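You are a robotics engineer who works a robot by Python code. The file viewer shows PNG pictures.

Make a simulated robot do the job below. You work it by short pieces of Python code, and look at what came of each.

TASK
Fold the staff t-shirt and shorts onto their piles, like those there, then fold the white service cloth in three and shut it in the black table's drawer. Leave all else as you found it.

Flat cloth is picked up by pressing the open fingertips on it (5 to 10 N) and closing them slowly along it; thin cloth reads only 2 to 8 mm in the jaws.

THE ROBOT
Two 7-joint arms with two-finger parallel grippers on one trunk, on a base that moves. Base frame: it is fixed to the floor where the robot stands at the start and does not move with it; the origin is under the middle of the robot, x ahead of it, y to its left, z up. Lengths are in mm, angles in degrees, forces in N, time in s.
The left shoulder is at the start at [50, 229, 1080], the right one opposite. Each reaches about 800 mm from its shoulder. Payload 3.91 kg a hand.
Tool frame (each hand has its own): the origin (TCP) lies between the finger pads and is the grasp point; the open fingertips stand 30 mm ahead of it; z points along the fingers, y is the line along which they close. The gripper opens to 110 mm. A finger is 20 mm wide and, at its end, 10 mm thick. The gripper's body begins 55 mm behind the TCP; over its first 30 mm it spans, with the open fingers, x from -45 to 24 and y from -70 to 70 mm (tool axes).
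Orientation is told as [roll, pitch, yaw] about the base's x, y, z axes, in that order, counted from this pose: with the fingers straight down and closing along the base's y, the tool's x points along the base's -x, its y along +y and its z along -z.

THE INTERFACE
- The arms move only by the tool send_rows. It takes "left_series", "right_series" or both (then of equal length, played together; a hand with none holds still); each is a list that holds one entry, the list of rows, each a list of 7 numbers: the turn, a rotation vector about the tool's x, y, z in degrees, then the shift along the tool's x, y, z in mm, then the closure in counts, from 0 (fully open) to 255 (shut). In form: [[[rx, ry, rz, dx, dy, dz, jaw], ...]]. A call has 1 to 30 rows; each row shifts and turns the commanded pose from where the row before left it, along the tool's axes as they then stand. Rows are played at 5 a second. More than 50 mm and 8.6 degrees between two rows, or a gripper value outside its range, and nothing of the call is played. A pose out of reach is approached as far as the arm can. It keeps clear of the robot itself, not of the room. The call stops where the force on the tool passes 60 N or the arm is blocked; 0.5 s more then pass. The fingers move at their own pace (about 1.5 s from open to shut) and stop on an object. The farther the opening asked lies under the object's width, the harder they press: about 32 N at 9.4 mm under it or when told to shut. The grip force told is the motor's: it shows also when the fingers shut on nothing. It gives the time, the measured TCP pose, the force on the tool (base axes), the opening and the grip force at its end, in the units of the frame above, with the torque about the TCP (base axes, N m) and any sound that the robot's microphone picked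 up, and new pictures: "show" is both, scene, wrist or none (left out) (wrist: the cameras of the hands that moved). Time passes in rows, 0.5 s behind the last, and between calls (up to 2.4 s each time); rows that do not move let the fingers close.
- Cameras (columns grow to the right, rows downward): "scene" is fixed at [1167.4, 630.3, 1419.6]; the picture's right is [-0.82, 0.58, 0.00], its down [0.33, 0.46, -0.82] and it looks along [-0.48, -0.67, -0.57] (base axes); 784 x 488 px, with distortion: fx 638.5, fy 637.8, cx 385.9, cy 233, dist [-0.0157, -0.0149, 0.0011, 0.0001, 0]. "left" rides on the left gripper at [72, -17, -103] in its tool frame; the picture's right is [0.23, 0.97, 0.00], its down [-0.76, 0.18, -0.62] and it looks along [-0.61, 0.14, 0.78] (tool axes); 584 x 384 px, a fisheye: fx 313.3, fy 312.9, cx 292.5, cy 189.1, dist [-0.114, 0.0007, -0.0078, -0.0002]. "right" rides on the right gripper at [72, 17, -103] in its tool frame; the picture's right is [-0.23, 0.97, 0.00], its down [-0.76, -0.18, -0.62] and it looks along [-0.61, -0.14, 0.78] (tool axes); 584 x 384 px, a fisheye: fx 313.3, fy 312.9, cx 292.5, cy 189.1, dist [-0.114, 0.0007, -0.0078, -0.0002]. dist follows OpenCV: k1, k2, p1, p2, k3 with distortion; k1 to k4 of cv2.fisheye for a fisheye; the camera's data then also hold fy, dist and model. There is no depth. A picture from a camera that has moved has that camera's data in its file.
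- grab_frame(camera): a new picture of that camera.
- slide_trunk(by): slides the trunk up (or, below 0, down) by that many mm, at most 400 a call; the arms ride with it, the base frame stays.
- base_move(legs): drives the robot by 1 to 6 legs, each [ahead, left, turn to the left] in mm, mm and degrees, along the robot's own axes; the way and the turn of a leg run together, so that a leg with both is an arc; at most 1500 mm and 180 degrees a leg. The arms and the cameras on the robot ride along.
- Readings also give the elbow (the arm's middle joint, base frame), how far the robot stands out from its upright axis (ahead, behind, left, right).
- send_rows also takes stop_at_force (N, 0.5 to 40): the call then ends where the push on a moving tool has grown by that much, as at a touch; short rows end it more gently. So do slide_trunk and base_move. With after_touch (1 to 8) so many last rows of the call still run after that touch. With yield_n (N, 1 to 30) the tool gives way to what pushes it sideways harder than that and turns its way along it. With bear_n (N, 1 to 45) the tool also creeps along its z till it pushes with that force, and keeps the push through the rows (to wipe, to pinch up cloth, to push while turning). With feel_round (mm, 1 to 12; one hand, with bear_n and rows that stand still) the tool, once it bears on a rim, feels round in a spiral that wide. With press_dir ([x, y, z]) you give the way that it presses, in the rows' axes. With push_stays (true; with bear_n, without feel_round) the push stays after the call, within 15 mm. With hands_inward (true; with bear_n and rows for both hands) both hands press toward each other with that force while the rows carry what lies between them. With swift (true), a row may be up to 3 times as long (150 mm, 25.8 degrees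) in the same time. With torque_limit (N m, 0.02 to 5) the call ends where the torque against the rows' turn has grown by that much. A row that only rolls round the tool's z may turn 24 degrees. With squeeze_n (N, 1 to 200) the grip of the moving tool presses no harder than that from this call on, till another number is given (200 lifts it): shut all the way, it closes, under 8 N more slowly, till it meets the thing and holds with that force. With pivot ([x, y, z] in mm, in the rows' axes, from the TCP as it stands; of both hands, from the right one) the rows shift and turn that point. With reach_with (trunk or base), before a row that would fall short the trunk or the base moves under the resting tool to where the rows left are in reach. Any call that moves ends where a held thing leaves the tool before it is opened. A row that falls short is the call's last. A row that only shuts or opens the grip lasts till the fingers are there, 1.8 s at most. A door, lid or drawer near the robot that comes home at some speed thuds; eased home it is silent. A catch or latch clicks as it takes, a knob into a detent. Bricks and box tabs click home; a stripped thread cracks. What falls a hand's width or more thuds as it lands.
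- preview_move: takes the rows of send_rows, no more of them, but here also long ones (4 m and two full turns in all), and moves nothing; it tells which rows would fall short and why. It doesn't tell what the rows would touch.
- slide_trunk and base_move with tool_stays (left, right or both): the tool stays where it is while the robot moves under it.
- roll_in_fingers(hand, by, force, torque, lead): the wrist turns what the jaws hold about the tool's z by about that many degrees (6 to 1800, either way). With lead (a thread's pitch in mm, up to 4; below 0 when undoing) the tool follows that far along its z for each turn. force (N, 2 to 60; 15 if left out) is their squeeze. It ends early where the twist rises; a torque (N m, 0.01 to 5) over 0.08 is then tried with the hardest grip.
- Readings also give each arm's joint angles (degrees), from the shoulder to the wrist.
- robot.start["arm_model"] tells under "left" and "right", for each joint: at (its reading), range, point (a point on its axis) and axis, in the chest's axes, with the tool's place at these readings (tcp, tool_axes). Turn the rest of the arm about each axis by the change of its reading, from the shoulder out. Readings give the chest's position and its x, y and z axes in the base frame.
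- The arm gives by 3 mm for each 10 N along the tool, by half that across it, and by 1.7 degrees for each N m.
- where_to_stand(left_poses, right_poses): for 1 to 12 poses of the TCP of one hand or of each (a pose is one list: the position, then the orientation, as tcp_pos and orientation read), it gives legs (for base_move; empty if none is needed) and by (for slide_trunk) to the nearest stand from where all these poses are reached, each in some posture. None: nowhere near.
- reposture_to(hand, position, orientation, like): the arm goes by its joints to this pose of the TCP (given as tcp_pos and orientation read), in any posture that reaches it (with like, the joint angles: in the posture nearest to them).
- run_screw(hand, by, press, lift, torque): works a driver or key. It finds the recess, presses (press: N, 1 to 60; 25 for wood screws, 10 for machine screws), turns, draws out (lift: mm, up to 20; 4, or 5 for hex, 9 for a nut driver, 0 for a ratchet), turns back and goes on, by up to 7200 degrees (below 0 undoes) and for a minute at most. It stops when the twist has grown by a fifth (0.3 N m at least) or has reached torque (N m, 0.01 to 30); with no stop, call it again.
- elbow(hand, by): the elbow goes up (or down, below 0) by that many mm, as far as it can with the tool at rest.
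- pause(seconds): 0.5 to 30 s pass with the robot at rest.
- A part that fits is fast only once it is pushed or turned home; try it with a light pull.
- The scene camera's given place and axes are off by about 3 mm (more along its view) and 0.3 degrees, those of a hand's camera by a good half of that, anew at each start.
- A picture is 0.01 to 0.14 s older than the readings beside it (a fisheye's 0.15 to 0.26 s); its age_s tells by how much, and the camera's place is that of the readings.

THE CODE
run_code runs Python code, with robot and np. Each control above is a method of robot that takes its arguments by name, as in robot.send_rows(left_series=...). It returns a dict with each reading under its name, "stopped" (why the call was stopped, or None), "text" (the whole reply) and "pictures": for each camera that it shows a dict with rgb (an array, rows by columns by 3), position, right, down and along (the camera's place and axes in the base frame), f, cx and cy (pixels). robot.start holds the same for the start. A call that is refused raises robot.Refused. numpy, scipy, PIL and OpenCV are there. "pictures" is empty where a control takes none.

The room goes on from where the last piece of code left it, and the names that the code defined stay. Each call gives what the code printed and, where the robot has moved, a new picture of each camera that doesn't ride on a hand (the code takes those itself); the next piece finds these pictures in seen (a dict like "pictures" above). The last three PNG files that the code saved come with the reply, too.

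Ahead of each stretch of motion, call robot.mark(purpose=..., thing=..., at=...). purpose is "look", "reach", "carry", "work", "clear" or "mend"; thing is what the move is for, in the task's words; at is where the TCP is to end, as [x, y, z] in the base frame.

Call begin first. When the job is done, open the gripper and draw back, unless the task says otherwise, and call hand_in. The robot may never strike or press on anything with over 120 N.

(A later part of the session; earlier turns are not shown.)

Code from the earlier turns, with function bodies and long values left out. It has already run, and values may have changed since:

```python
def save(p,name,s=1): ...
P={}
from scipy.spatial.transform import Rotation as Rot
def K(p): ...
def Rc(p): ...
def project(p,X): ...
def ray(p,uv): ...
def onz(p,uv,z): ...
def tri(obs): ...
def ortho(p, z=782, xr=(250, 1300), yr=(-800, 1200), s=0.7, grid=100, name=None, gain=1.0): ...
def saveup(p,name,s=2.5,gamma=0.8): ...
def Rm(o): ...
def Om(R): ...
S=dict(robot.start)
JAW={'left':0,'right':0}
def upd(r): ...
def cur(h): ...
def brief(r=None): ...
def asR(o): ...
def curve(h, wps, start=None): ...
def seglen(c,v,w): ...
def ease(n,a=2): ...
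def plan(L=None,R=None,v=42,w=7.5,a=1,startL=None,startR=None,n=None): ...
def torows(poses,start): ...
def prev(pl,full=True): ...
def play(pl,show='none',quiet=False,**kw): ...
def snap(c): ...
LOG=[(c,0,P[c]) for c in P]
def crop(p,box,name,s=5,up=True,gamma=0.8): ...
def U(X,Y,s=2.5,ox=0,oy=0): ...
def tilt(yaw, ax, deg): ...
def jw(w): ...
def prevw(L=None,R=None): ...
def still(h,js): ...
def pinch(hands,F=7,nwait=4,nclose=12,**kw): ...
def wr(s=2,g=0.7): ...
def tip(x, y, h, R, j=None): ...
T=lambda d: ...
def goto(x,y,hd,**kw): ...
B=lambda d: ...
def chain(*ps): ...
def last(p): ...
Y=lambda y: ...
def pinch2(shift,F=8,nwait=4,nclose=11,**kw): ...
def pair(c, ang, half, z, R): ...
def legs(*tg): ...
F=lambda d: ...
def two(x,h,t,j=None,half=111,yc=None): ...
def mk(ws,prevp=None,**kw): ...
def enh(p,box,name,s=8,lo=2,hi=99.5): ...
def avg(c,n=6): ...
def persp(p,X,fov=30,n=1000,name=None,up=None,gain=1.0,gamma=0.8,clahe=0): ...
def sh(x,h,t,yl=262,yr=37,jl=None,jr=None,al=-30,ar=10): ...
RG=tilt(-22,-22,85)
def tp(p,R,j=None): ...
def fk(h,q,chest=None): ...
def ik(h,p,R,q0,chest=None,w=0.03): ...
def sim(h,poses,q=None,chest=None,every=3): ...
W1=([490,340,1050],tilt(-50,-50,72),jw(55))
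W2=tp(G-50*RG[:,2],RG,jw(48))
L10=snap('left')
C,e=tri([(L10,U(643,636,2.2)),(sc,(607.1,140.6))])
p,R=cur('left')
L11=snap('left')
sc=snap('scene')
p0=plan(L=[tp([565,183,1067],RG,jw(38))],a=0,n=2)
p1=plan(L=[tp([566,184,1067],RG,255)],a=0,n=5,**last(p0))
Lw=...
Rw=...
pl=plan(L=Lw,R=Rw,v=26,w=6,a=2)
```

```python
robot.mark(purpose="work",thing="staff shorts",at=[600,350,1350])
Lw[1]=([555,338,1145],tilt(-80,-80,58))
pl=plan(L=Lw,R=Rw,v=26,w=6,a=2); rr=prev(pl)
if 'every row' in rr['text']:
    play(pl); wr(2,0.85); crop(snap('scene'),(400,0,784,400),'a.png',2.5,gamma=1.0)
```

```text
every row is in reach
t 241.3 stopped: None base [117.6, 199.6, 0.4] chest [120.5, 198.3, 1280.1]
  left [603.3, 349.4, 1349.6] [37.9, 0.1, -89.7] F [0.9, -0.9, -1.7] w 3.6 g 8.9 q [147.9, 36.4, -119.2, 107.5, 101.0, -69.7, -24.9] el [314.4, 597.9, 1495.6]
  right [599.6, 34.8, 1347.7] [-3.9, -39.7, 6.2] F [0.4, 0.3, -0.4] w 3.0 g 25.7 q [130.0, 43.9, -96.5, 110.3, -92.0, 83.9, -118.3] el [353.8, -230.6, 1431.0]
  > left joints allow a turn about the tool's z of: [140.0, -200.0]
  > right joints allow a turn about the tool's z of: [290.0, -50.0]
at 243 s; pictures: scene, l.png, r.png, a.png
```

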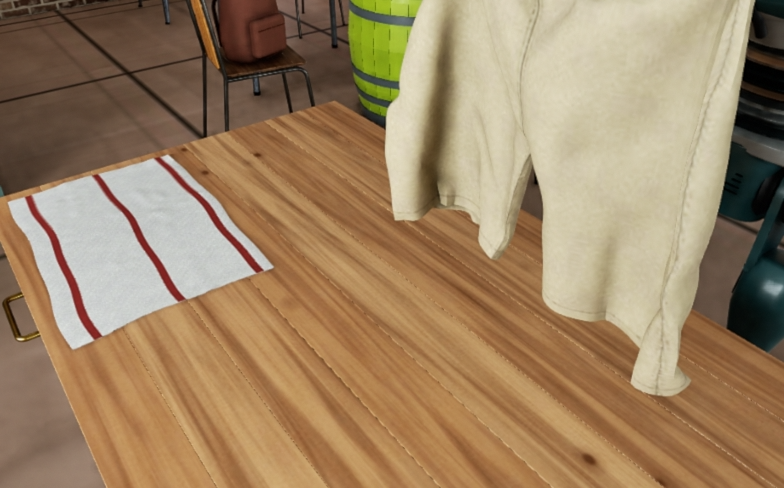

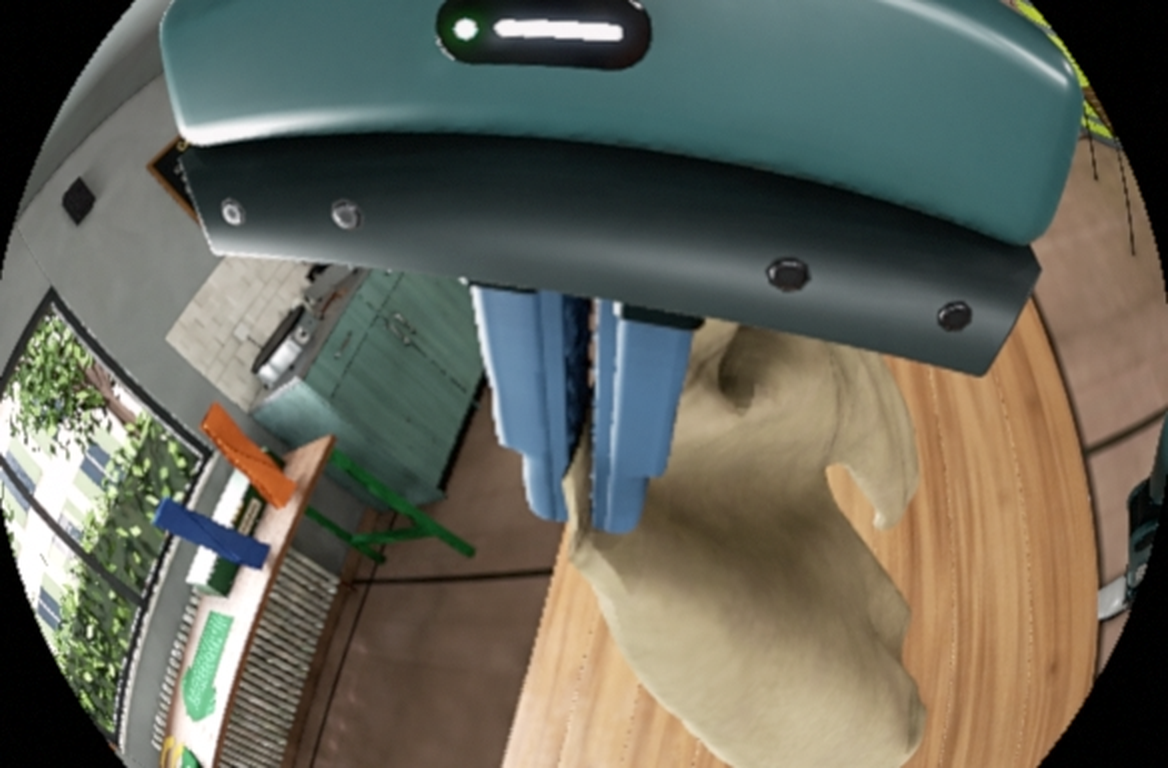

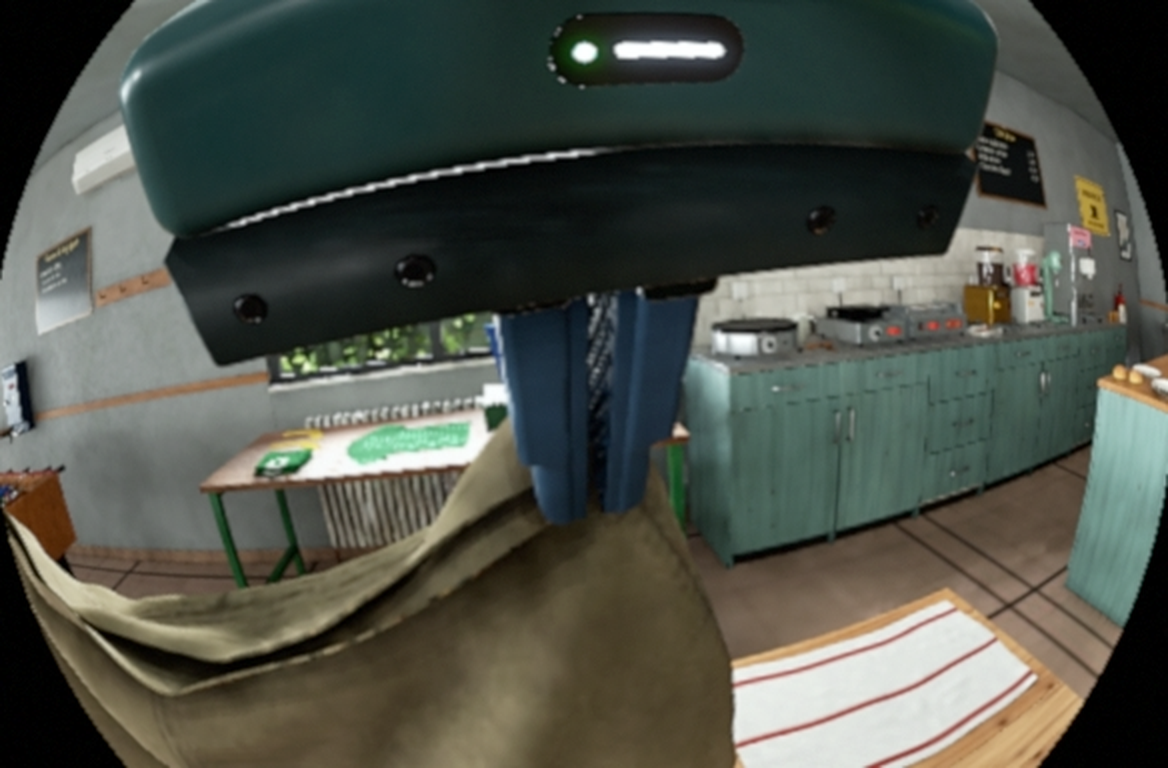

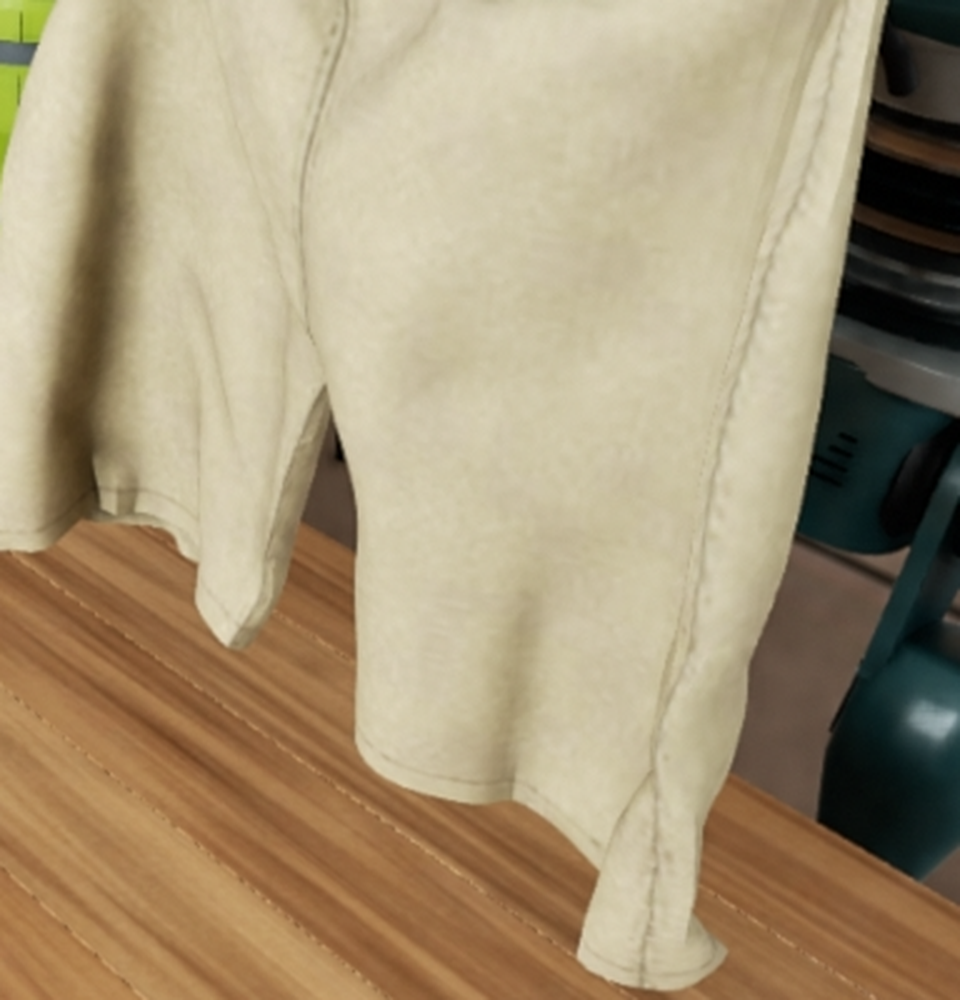

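```python
print(JAW)
def s2(x,h,tl,tr,yl=362,yr=22,dx=20): return tip(x+dx,yl,h-8,tilt(-90,0,tl)),tip(x,yr,h,tilt(10,0,tr))
p0=mk([s2(780,560,48,48,358,26,10),s2(900,555,56,56,360,24,12)],v=26,a=2)
p1=mk([s2(895,500,55,55),s2(760,350,50,42),s2(600,185,45,25),s2(490,70,42,12),s2(415,22,40,6,dx=24)],p0,v=22,a=2)
pl=chain(p0,p1); print(len(pl['left'])); rr=prev(pl)
```

```text
{'left': 255, 'right': 255}
48
every row is in reach
at 245 s; pictures: scene
```

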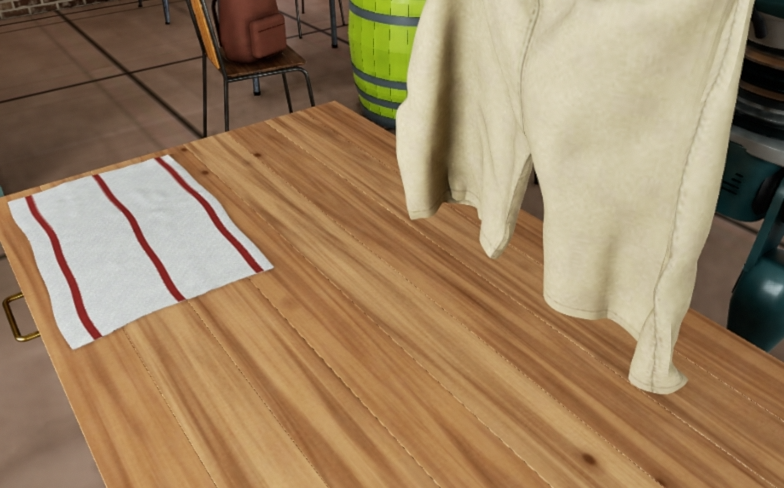

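```python
robot.mark(purpose="work",thing="staff shorts",at=[415,22,830])
play(p0); crop(snap('scene'),(150,0,784,488),'a.png',1.5,gamma=1.0)
if abs(S['right_ft_force'][1])<7 and S['left_gripper_width']>2 and S['right_gripper_width']>2:
    p1=mk([s2(895,500,55,55),s2(760,350,50,42),s2(600,185,45,25),s2(490,70,42,12),s2(415,22,40,6,dx=24)],v=22,a=2)
    play(p1); snap('left'); saveup(P['left'],'l.png',2,0.85)
    ortho(snap('scene'),z=788,xr=(350,1050),yr=(-200,550),s=1.5,grid=50,name='o.png')
```

```text
t 248.3 stopped: None base [117.6, 199.6, 0.4] chest [120.5, 198.3, 1279.6]
  left [887.9, 359.1, 1341.6] [55.9, 0.0, -90.1] F [-0.2, -1.1, -0.5] w 3.6 g 9.9 q [114.9, 10.6, -115.7, 38.6, 93.4, -47.0, -56.3] el [452.6, 465.4, 1402.6]
  right [876.7, 22.4, 1352.2] [-14.6, -54.5, 17.7] F [-0.3, 1.1, -1.3] w 3.0 g 25.3 q [110.9, 16.1, -97.7, 44.2, -103.5, 54.4, -155.5] el [454.1, -97.0, 1384.3]
  > left joints allow a turn about the tool's z of: [110.0, -230.0]
  > right joints allow a turn about the tool's z of: [330.0, -10.0]
t 256.9 stopped: None base [117.6, 199.6, 0.4] chest [118.3, 198.2, 1279.9]
  left [419.0, 362.9, 816.5] [40.3, 0.2, -90.0] F [0.6, -0.8, 0.1] w 3.6 g 9.5 q [51.7, 39.7, -125.6, 118.1, -11.9, -78.8, 29.5] el [355.7, 613.5, 1115.5]
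  right [412.2, 25.7, 830.4] [-1.1, -5.9, 9.9] F [0.4, 0.2, 0.5] w 3.0 g 26.3 q [70.9, 41.2, -126.2, 118.3, -138.7, 58.8, -91.8] el [394.2, -223.3, 1189.6]
  > left joints allow a turn about the tool's z of: [220.0, -220.0]
  > right joints allow a turn about the tool's z of: [320.0, -90.0]
at 257 s; pictures: scene, a.png, l.png, o.png
```

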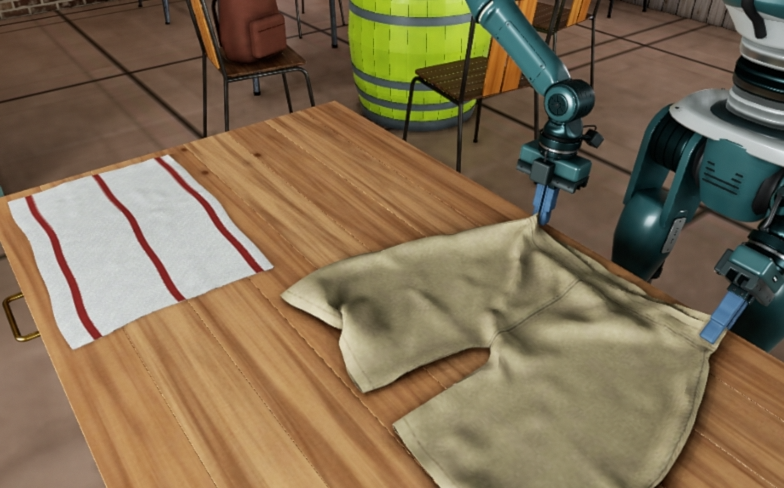

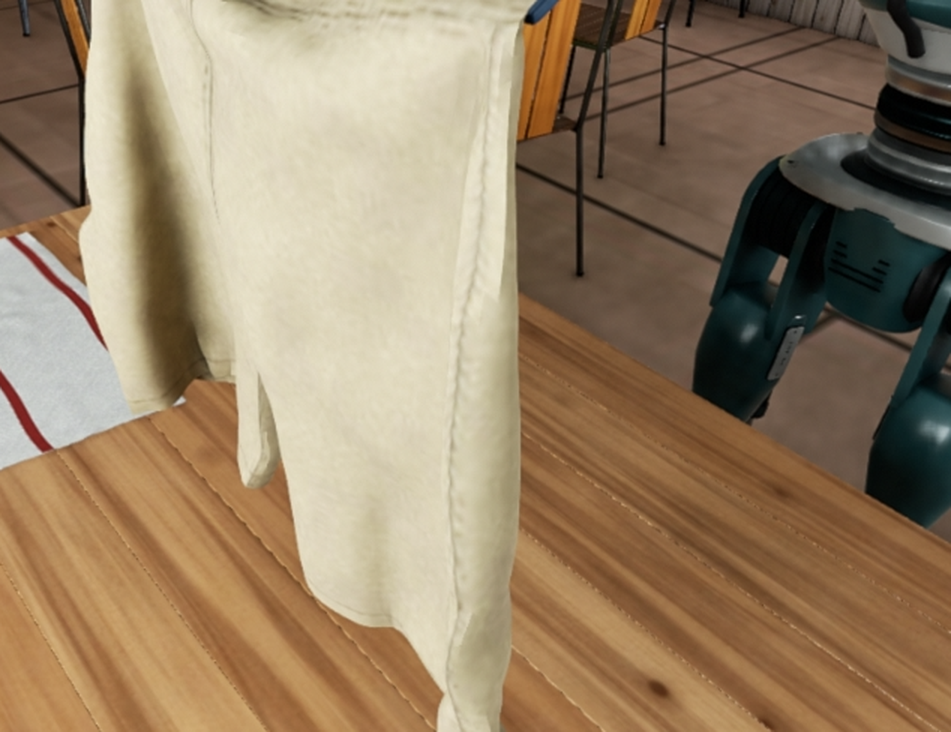

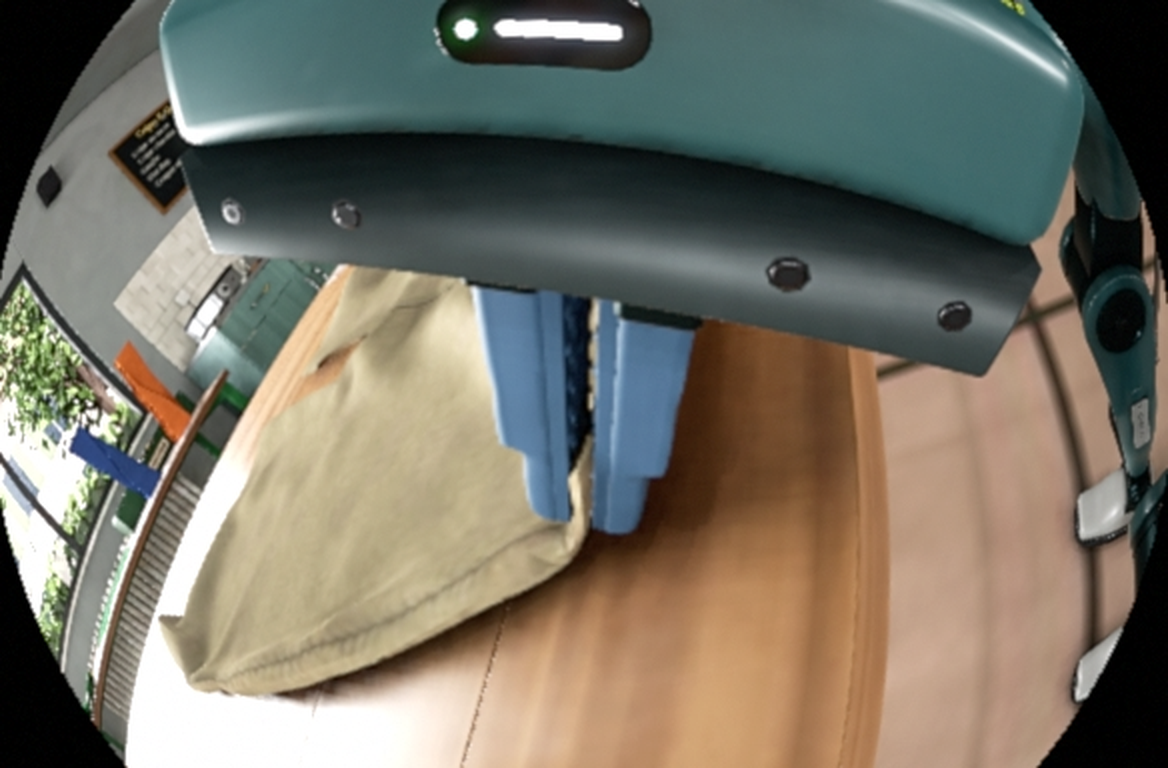

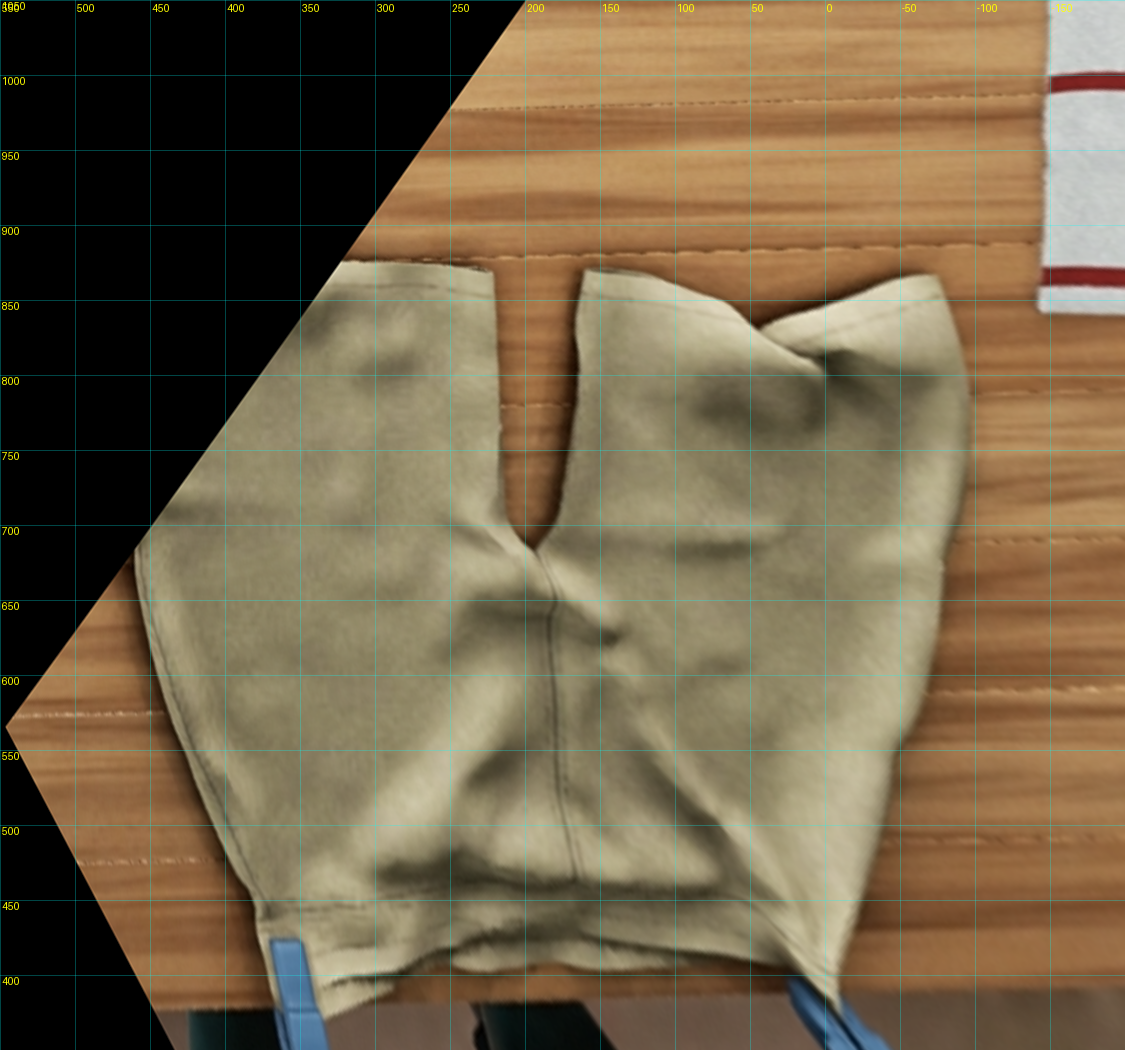

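```python
robot.mark(purpose="clear",thing="staff shorts",at=[680,450,980])
p0=plan(L=[tip(436,370,14,tilt(-90,0,38),255)],a=0,n=1)
p1=plan(L=[tip(432,373,21,tilt(-90,0,36),jw(24))],a=0,n=2,**last(p0))
p2=plan(L=[tip(418,405,25,tilt(-90,0,32),jw(28))],v=14,a=0,**last(p1))
p3=plan(L=[tip(440,425,100,tilt(-75,0,22),jw(50)),tip(690,450,200,tilt(-10,-10,10),jw(66))],v=38,**last(p2))
pl=chain(p0,p1,p2,p3); rr=prev(pl)
if 'every row' in rr['text']:
    play(pl); L12=avg('left',3); saveup(L12,'l.png',2.5,0.9)
    ortho(L12,z=788,xr=(600,1000),yr=(150,600),s=2.2,grid=50,name='a.png')
    ortho(snap('scene'),z=788,xr=(350,1050),yr=(-200,550),s=1.5,grid=50,name='o.png')
```

```text
every row is in reach
t 261.0 stopped: None base [117.6, 199.6, 0.4] chest [119.9, 198.4, 1280.0]
  left [685.4, 451.5, 1009.4] [-0.3, -9.6, -10.1] F [-0.3, -0.3, -0.1] w 65.9 g 0.0 q [82.7, 42.6, -93.8, 79.7, 81.8, -71.9, 28.6] el [410.6, 619.4, 1245.8]
  right [412.3, 25.7, 830.4] [-1.1, -5.9, 10.0] F [-0.9, 0.7, -0.5] w 3.0 g 25.8 q [70.9, 41.2, -126.2, 118.3, -138.7, 58.9, -91.8] el [394.2, -223.3, 1189.6]
  > left joints allow a turn about the tool's z of: [200.0, -140.0]
at 261 s; pictures: scene, l.png, a.png, o.png
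```

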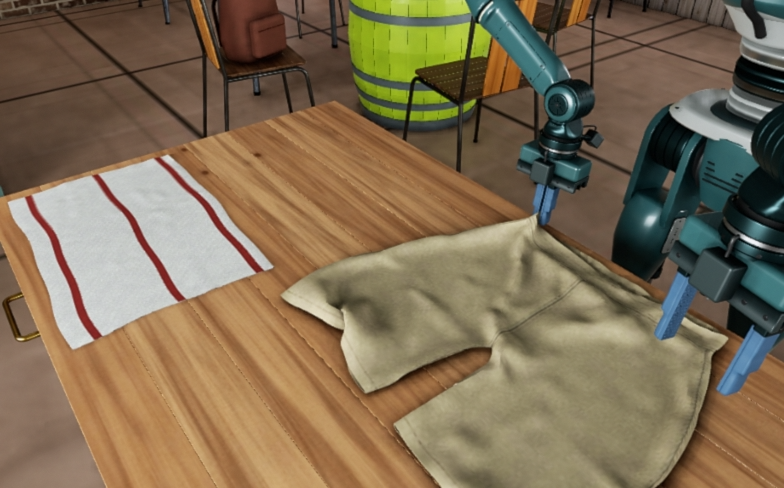

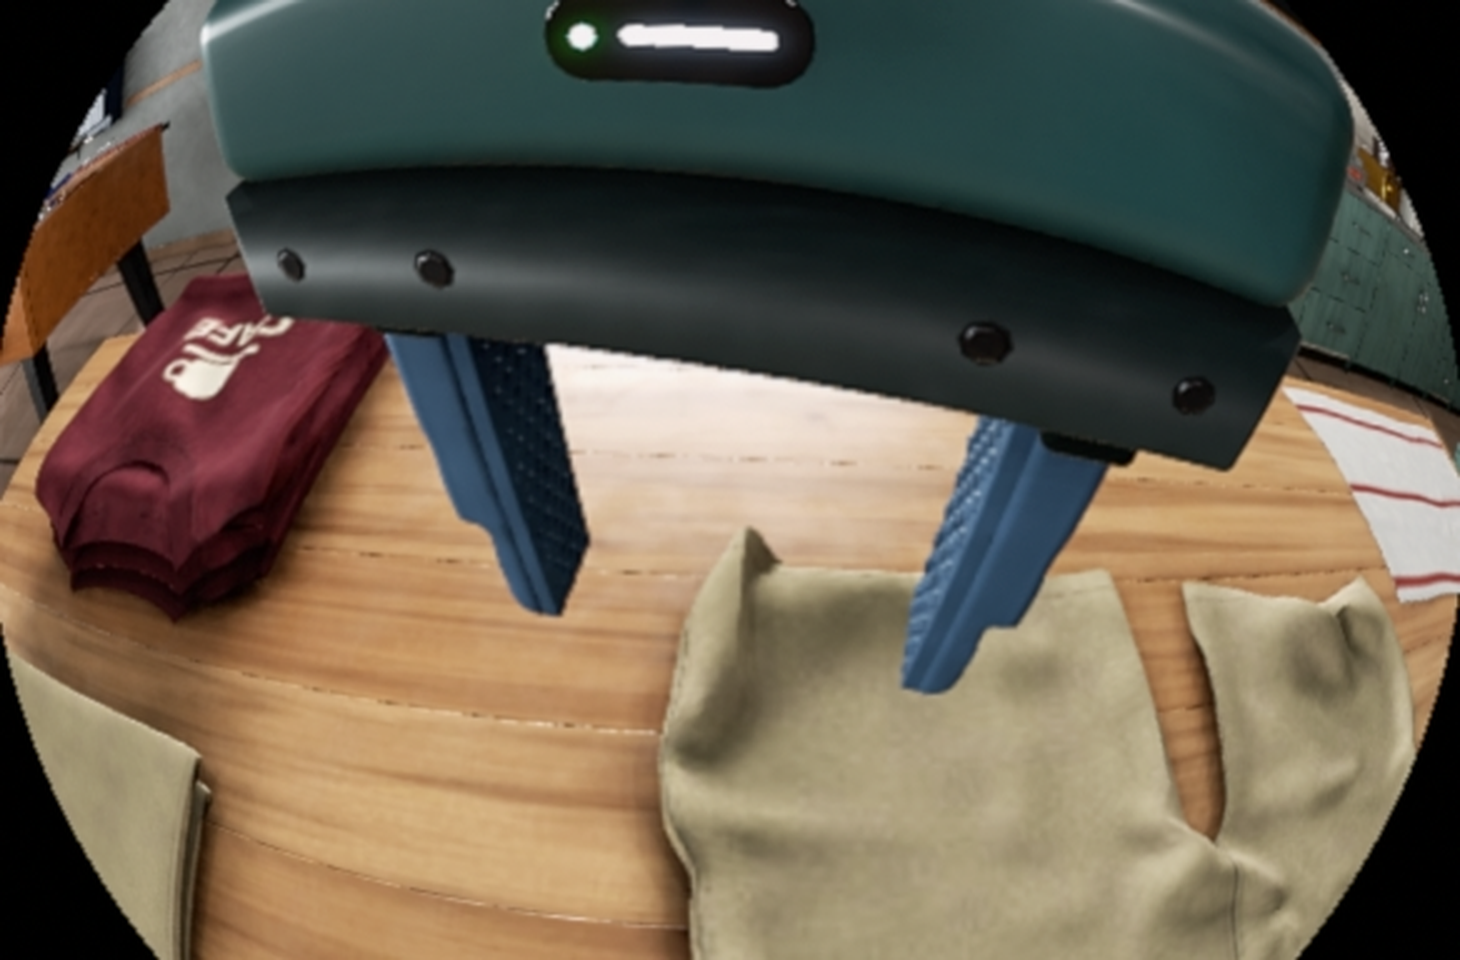

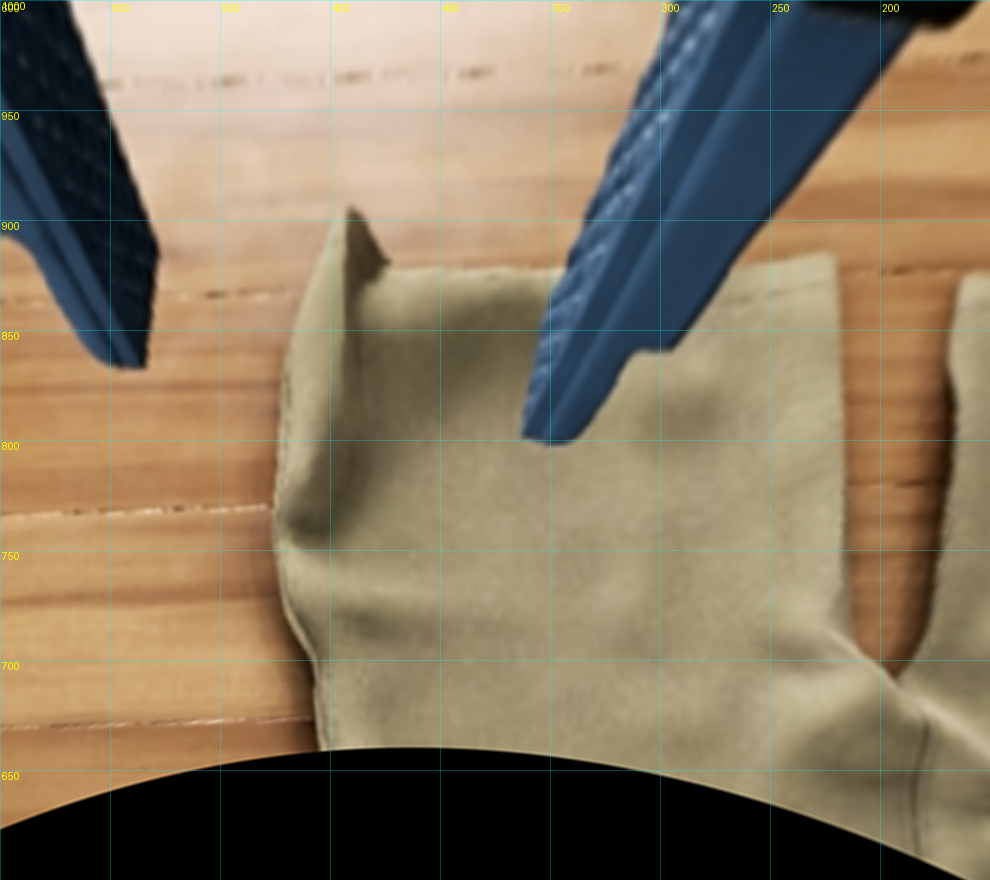

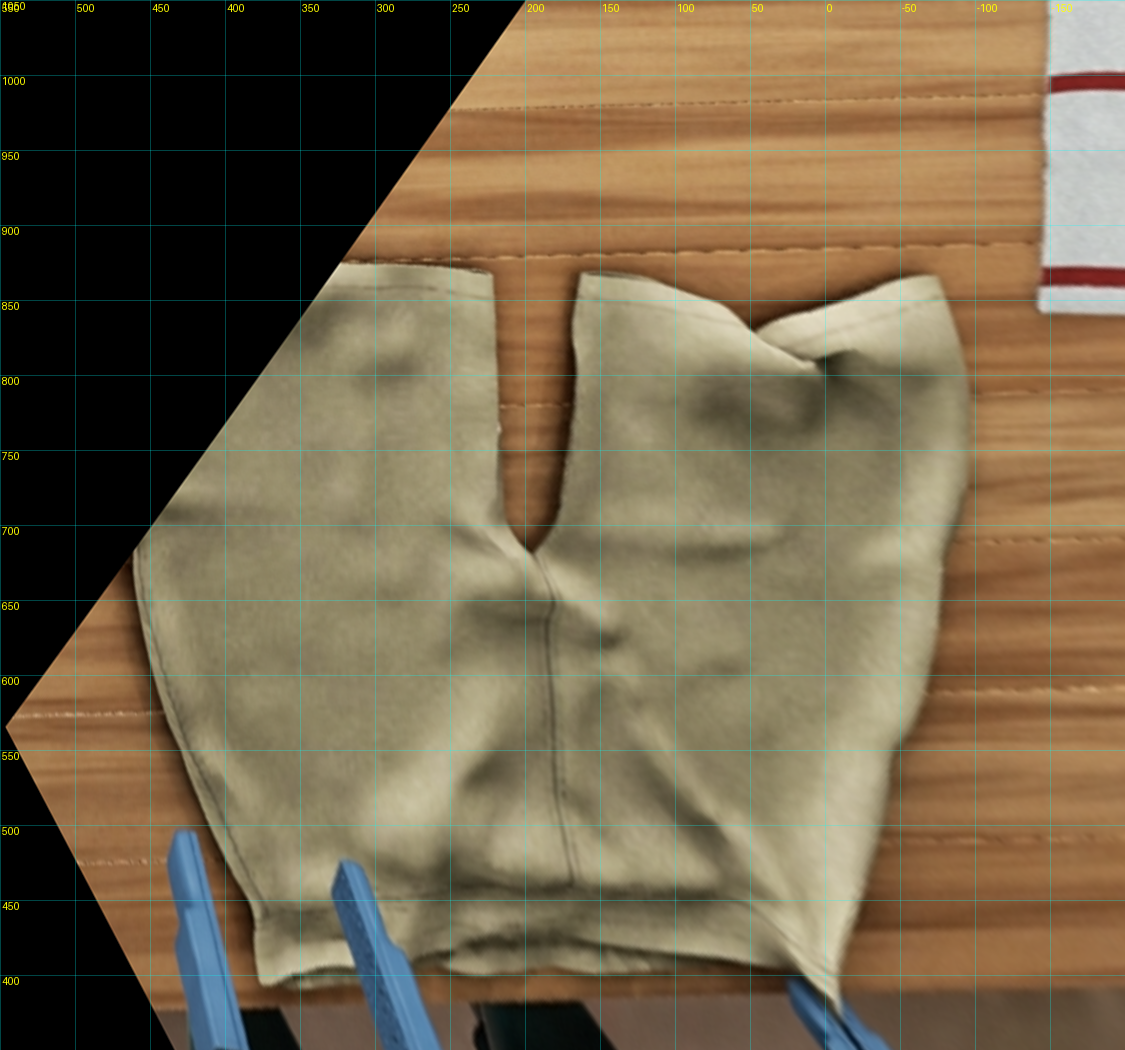

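```python
def mapw(w,st):
    bx,by,bh=S['robot x, y, heading']; cz=S['chest position'][2]
    M=Rot.from_euler('z',bh-st[2],degrees=True).as_matrix()
    p=M@(np.array(w[0],float)-[st[0],st[1],st[3]])+[bx,by,cz]
    return (p,M@asR(w[1]))
def prev_at(st,L=None,R=None):
    print(st,end=': ')
    return prevw(L=[mapw(w,st) for w in L] if L else None,R=[mapw(w,st) for w in R] if R else None)
def foldw(t):
    Lw=[tip(800,100,150,tilt(0,0,t)),tip(848,-55,3,tilt(0,0,t)),tip(850,10,140,tilt(0,0,t)),tip(855,110,230,tilt(0,0,t)),tip(858,195,255,tilt(0,0,t)),tip(858,330,140,tilt(0,0,t)),tip(858,450,25,tilt(0,0,t))]
    Rw=[tip(415,25,22,tilt(10,0,6)),tip(415,25,22,tilt(10,0,6)),tip(415,70,100,tilt(5,0,3)),tip(412,135,155,tilt(0,0,0)),tip(410,195,165,tilt(0,0,0)),tip(408,290,95,tilt(-5,0,0)),tip(406,368,25,tilt(-10,0,0))]
    return Lw,Rw
for st in[(190,50,0,1180),(190,80,0,1130),(180,100,-10,1180),(170,120,-15,1180),(190,30,0,1230),(200,0,0,1180)]:
    for t in(30,40):
        Lw,Rw=foldw(t); prev_at(st,Lw,Rw)
```

```text
(190, 50, 0, 1180): left hand would fall short: row 2 (row 2: joint 2 at its end (1 is at the shoulder); short by 27.0 mm and 0.0 degrees; another posture of the arm reaches the last pose; with reach_with the robot looks for a place from which the rows are in reach)
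right hand would fall short: row 3, 4, 5, 6, 7 (row 3: the arm would meet the robot's body; short by 23.0 mm and 1.0 degrees; no clear posture reaches the last pose from here; it does with the base 0.0 mm ahead and 200.0 to the left; with reach_with the robot looks for a place from which the rows are in reach)
(190, 50, 0, 1180): left hand would fall short: row 2 (row 2: joint 2 at its end (1 is at the shoulder); short by 7.0 mm and 0.0 degrees; another posture of the arm reaches the last pose; with reach_with the robot looks for a place from which the rows are in reach)
right hand would fall short: row 3, 4, 5, 6, 7 (row 3: the arm would meet the robot's body; short by 23.0 mm and 1.0 degrees; no clear posture reaches the last pose from here; it does with the base 0.0 mm ahead and 200.0 to the left; with reach_with the robot looks for a place from which the rows are in reach)
(190, 80, 0, 1130): left hand would fall short: row 2, 3 (row 2: joint 2 at its end (1 is at the shoulder); short by 34.0 mm and 0.0 degrees; another posture of the arm reaches the last pose; with reach_with the robot looks for a place from which the rows are in reach)
right hand would fall short: row 3, 4, 5, 6, 7 (row 3: the arm would meet the robot's body; short by 79.0 mm and 5.0 degrees; no clear posture reaches the last pose from here; it does with the base 0.0 mm ahead and 100.0 to the left; it does with the tool turned by [24.0, 17.0, 0.0] degrees about the base axes; with reach_with the robot looks for a place from which the rows are in reach)
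(190, 80, 0, 1130): left hand would fall short: row 2 (row 2: joint 2 at its end (1 is at the shoulder); short by 12.0 mm and 0.0 degrees; another posture of the arm reaches the last pose; with reach_with the robot looks for a place from which the rows are in reach)
right hand would fall short: row 3, 4, 5, 6, 7 (row 3: the arm would meet the robot's body; short by 79.0 mm and 5.0 degrees; no clear posture reaches the last pose from here; it does with the base 0.0 mm ahead and 100.0 to the left; it does with the tool turned by [24.0, 17.0, 0.0] degrees about the base axes; with reach_with the robot looks for a place from which the rows are in reach)
(180, 100, -10, 1180): left hand would fall short: row 2 (row 2: the arm is stretched; short by 23.0 mm and 0.0 degrees; another posture of the arm reaches the last pose; with reach_with the robot looks for a place from which the rows are in reach)
right hand would fall short: row 3, 4, 5, 6, 7 (row 3: the arm would meet the robot's body; short by 10.0 mm and 1.0 degrees; no clear posture reaches the last pose from here; it does with the base -141.0 mm ahead and 141.0 to the left; with reach_with the robot looks for a place from which the rows are in reach)
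(180, 100, -10, 1180): left hand would fall short: row 2 (row 2: joint 2 at its end (1 is at the shoulder); short by 4.0 mm and 0.0 degrees; another posture of the arm reaches the last pose; with reach_with the robot looks for a place from which the rows are in reach)
right hand would fall short: row 3, 4, 5, 6, 7 (row 3: the arm would meet the robot's body; short by 10.0 mm and 1.0 degrees; no clear posture reaches the last pose from here; it does with the base -141.0 mm ahead and 141.0 to the left; with reach_with the robot looks for a place from which the rows are in reach)
(170, 120, -15, 1180): left hand would fall short: row 2 (row 2: the arm is stretched; short by 23.0 mm and 0.0 degrees; another posture of the arm reaches the last pose; with reach_with the robot looks for a place from which the rows are in reach)
right hand would fall short: row 4, 5, 6, 7 (row 4: the arm would meet the robot's body; short by 27.0 mm and 2.0 degrees; no clear posture reaches the last pose from here; it does with the base -141.0 mm ahead and 141.0 to the left; with reach_with the robot looks for a place from which the rows are in reach)
(170, 120, -15, 1180): left hand would fall short: row 2 (row 2: the arm is stretched; short by 6.0 mm and 0.0 degrees; another posture of the arm reaches the last pose; with reach_with the robot looks for a place from which the rows are in reach)
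right hand would fall short: row 4, 5, 6, 7 (row 4: the arm would meet the robot's body; short by 26.0 mm and 2.0 degrees; no clear posture reaches the last pose from here; it does with the base -141.0 mm ahead and 141.0 to the left; with reach_with the robot looks for a place from which the rows are in reach)
(190, 30, 0, 1230): left hand would fall short: row 2, 3 (row 2: the arm would meet the robot's body; short by 36.0 mm and 0.0 degrees; another posture of the arm reaches the last pose; with reach_with the robot looks for a place from which the rows are in reach)
right hand would fall short: row 4, 5, 6, 7 (row 4: the arm would meet the robot's body; short by 41.0 mm and 3.0 degrees; no clear posture reaches the last pose from here; it does with the base 0.0 mm ahead and 200.0 to the left; with reach_with the robot looks for a place from which the rows are in reach)
(190, 30, 0, 1230): left hand would fall short: row 2 (row 2: joint 2 at its end (1 is at the shoulder); short by 18.0 mm and 0.0 degrees; another posture of the arm reaches the last pose; with reach_with the robot looks for a place from which the rows are in reach)
right hand would fall short: row 4, 5, 6, 7 (row 4: the arm would meet the robot's body; short by 41.0 mm and 3.0 degrees; no clear posture reaches the last pose from here; it does with the base 0.0 mm ahead and 200.0 to the left; with reach_with the robot looks for a place from which the rows are in reach)
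(200, 0, 0, 1180): right hand would fall short: row 1, 2, 3, 4, 5, 6, 7 (row 1: the arm would meet the robot's body; short by 28.0 mm and 0.0 degrees; no clear posture reaches the last pose from here; it does with the base 0.0 mm ahead and 200.0 to the left; with reach_with the robot looks for a place from which the rows are in reach)
(200, 0, 0, 1180): right hand would fall short: row 1, 2, 3, 4, 5, 6, 7 (row 1: the arm would meet the robot's body; short by 28.0 mm and 0.0 degrees; no clear posture reaches the last pose from here; it does with the base 0.0 mm ahead and 200.0 to the left; with reach_with the robot looks for a place from which the rows are in reach)
at 261 s; pictures: scene
```

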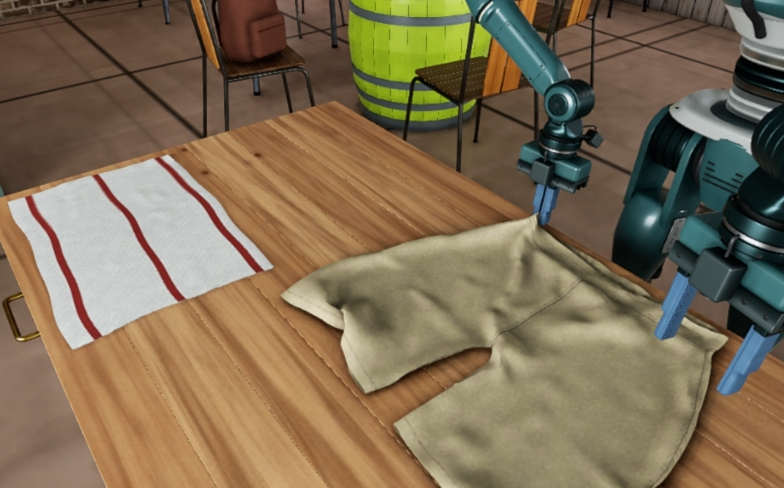

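```python
import io,contextlib
def short(st,L,R):
    with contextlib.redirect_stdout(io.StringIO()): t=prev_at(st,L,R)['text']
    return 'OK' if 'every row' in t else ' | '.join(x.split('; another')[0].split('; no clear')[0].split('; the last')[0].replace('hand would fall short','') for x in t.split('\n'))
Lw,Rw=foldw(40)
for st in[(140,20,0,1130),(140,20,0,1180),(130,40,-15,1130),(130,40,-15,1180),(150,60,-10,1180),(130,0,0,1080),(140,90,-15,1130),(120,120,-25,1130)]:
    print(st,short(st,Lw[:5],Rw[:5]))
for st in[(140,250,0,1130),(140,250,0,1180),(140,300,0,1180),(130,250,-15,1180),(130,200,-15,1130)]:
    print(st,short(st,Lw[4:],Rw[4:]))
```

```text
(140, 20, 0, 1130) left : row 2 (row 2: joint 2 at its end (1 is at the shoulder); short by 15.0 mm and 0.0 degrees
(140, 20, 0, 1180) left : row 2, 3 (row 2: joint 2 at its end (1 is at the shoulder); short by 36.0 mm and 0.0 degrees
(130, 40, -15, 1130) right : row 5 (row 5: joint 2 at its end (1 is at the shoulder); short by 31.0 mm and 0.0 degrees
(130, 40, -15, 1180) right : row 5 (row 5: joint 2 at its end (1 is at the shoulder); short by 25.0 mm and 0.0 degrees
(150, 60, -10, 1180) left : row 2 (row 2: the arm is stretched; short by 3.0 mm and 0.0 degrees
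(130, 0, 0, 1080) OK
(140, 90, -15, 1130) right : row 5 (row 5: the arm would meet the robot's body; short by 43.0 mm and 0.0 degrees
(120, 120, -25, 1130) right : row 5 (row 5: the arm would meet the other arm; short by 13.0 mm and 0.0 degrees
(140, 250, 0, 1130) OK
(140, 250, 0, 1180) OK
(140, 300, 0, 1180) left : row 1 (row 1: joint 2 at its end (1 is at the shoulder); short by 13.0 mm and 1.0 degrees
(130, 250, -15, 1180) OK
(130, 200, -15, 1130) right : row 3 (row 3: joint 2 at its end (1 is at the shoulder); short by 46.0 mm and 2.0 degrees
at 261 s; pictures: scene
```

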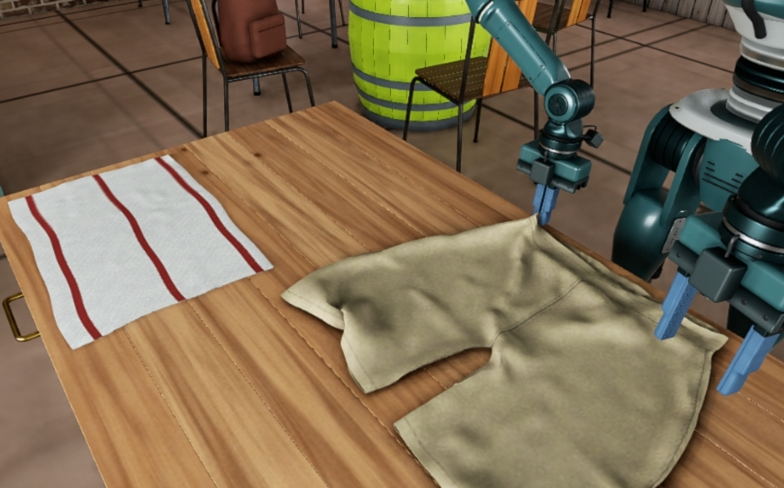

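```python
Lp=[p for c,t,p in LOG if c=='left' and abs(t-256.9)<0.2][-1]
print('corner',tri([(L12,U(748,527)),(Lp,U(160,617,2))]),'foot',tri([(L12,U(780,567)),(Lp,U(186,618,2))]))
robot.mark(purpose="work",thing="staff shorts",at=[835,500,818])
r=upd(robot.slide_trunk(by=-200,tool_stays='right')); brief(r) if False else None
```

```text
corner (array([883.8, 441.2, 809.7]), [0.8, 0.8]) foot (array([877.7, 424.4, 786.8]), [1.3, 1.3])
at 265 s; pictures: scene
```

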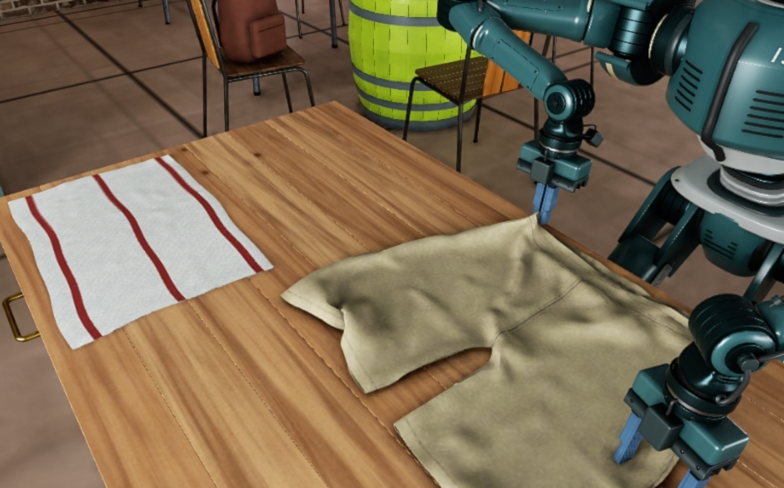

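```python
brief(r); snap('left'); saveup(P['left'],'l.png',2.2,0.8)
```

```text
t 264.6 stopped: None base [117.6, 199.6, 0.4] chest [119.7, 198.2, 1080.3]
  left [686.0, 451.9, 813.5] [-0.5, -9.9, -10.2] F [-0.1, 0.2, 5.4] w 65.8 g 0.1 q [83.1, 42.9, -94.1, 80.1, 82.1, -71.6, 28.6] el [408.5, 625.4, 1049.8]
  right [413.7, 25.5, 831.9] [-1.1, -6.0, 10.0] F [0.3, 0.1, -0.4] w 3.0 g 26.3 q [99.0, 51.7, -115.3, 141.8, -107.4, 74.6, -97.8] el [375.5, -264.4, 1105.6]
at 265 s; pictures: l.png
```

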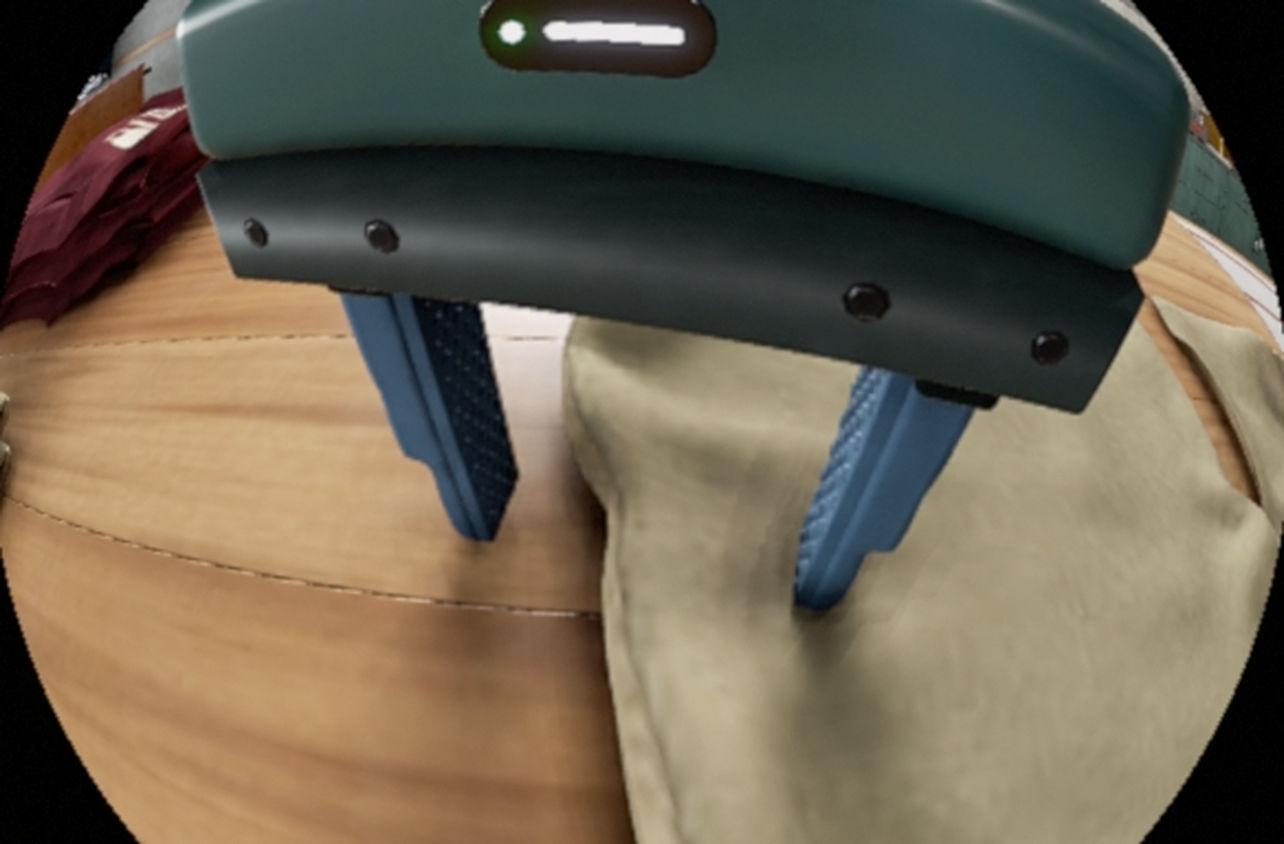

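```python
robot.mark(purpose="reach",thing="staff shorts",at=[832,-50,815])
pl=plan(L=[tip(700,440,70,tilt(-8,-8,14)),tip(770,260,170,tilt(0,0,26),jw(62))],v=38); rr=prev(pl)
if 'every row' in rr['text']:
    play(pl)
    r=upd(robot.base_move(legs=legs((135,-20,0)),tool_stays='right')); brief(r)
    L13=avg('left',3); saveup(L13,'l.png',2.2,0.9); sc=snap('scene')
    ortho(L13,z=792,xr=(700,1000),yr=(-200,250),s=2.5,grid=50,name='a.png')
    for t in(30,35,40):
        Lw,Rw=foldw(t); print(t,end=' '); prevw(Lw[1:5],Rw[1:5])
```

```text
every row is in reach
t 267.0 stopped: None base [117.6, 199.6, 0.4] chest [120.0, 197.6, 1079.0]
  left [757.5, 259.6, 972.8] [0.5, -25.9, 0.1] F [-0.2, 1.2, -1.0] w 62.4 g 0.1 q [97.4, 13.4, -90.3, 64.7, 75.1, -78.7, 53.0] el [473.4, 477.6, 1118.2]
  right [412.3, 25.5, 831.2] [-1.1, -5.9, 9.9] F [-0.5, 0.1, 0.0] w 3.0 g 25.6 q [99.2, 51.7, -115.2, 141.9, -107.2, 74.6, -97.9] el [374.7, -263.0, 1102.4]
  > left joints allow a turn about the tool's z of: [220.0, -120.0]
t 272.0 stopped: None base [133.9, -20.5, -0.3] chest [135.2, -21.4, 1079.3]
  left [774.5, 35.5, 972.5] [0.5, -25.8, -0.4] F [0.1, -0.1, 0.5] w 62.4 g 0.0 q [97.3, 13.4, -90.3, 64.8, 75.0, -78.6, 53.1] el [493.4, 256.1, 1119.6]
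  right [411.9, 25.3, 831.7] [-1.1, -5.9, 9.9] F [0.0, -0.1, -0.3] w 3.0 g 25.9 q [92.1, 2.9, -103.3, 117.4, -99.9, 80.0, -74.6] el [494.6, -250.3, 1087.0]
30 left hand would fall short: row 1 (row 1: the arm is stretched; short by 13.0 mm and 0.0 degrees; another posture of the arm reaches the last pose; with reach_with the robot looks for a place from which the rows are in reach)
right hand would fall short: row 4 (row 4: joint 2 at its end (1 is at the shoulder); short by 7.0 mm and 0.0 degrees; no clear posture reaches the last pose from here; it does with the base 0.0 mm ahead and 100.0 to the left; it does with the tool turned by [30.0, 0.0, 0.0] degrees about the base axes; with reach_with the robot looks for a place from which the rows are in reach)
35 right hand would fall short: row 4 (row 4: joint 2 at its end (1 is at the shoulder); short by 7.0 mm and 0.0 degrees; no clear posture reaches the last pose from here; it does with the base 0.0 mm ahead and 100.0 to the left; it does with the tool turned by [30.0, 0.0, 0.0] degrees about the base axes; with reach_with the robot looks for a place from which the rows are in reach)
40 right hand would fall short: row 4 (row 4: joint 2 at its end (1 is at the shoulder); short by 7.0 mm and 0.0 degrees; no clear posture reaches the last pose from here; it does with the base 0.0 mm ahead and 100.0 to the left; it does with the tool turned by [30.0, 0.0, 0.0] degrees about the base axes; with reach_with the robot looks for a place from which the rows are in reach)
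at 272 s; pictures: scene, l.png, a.png
```

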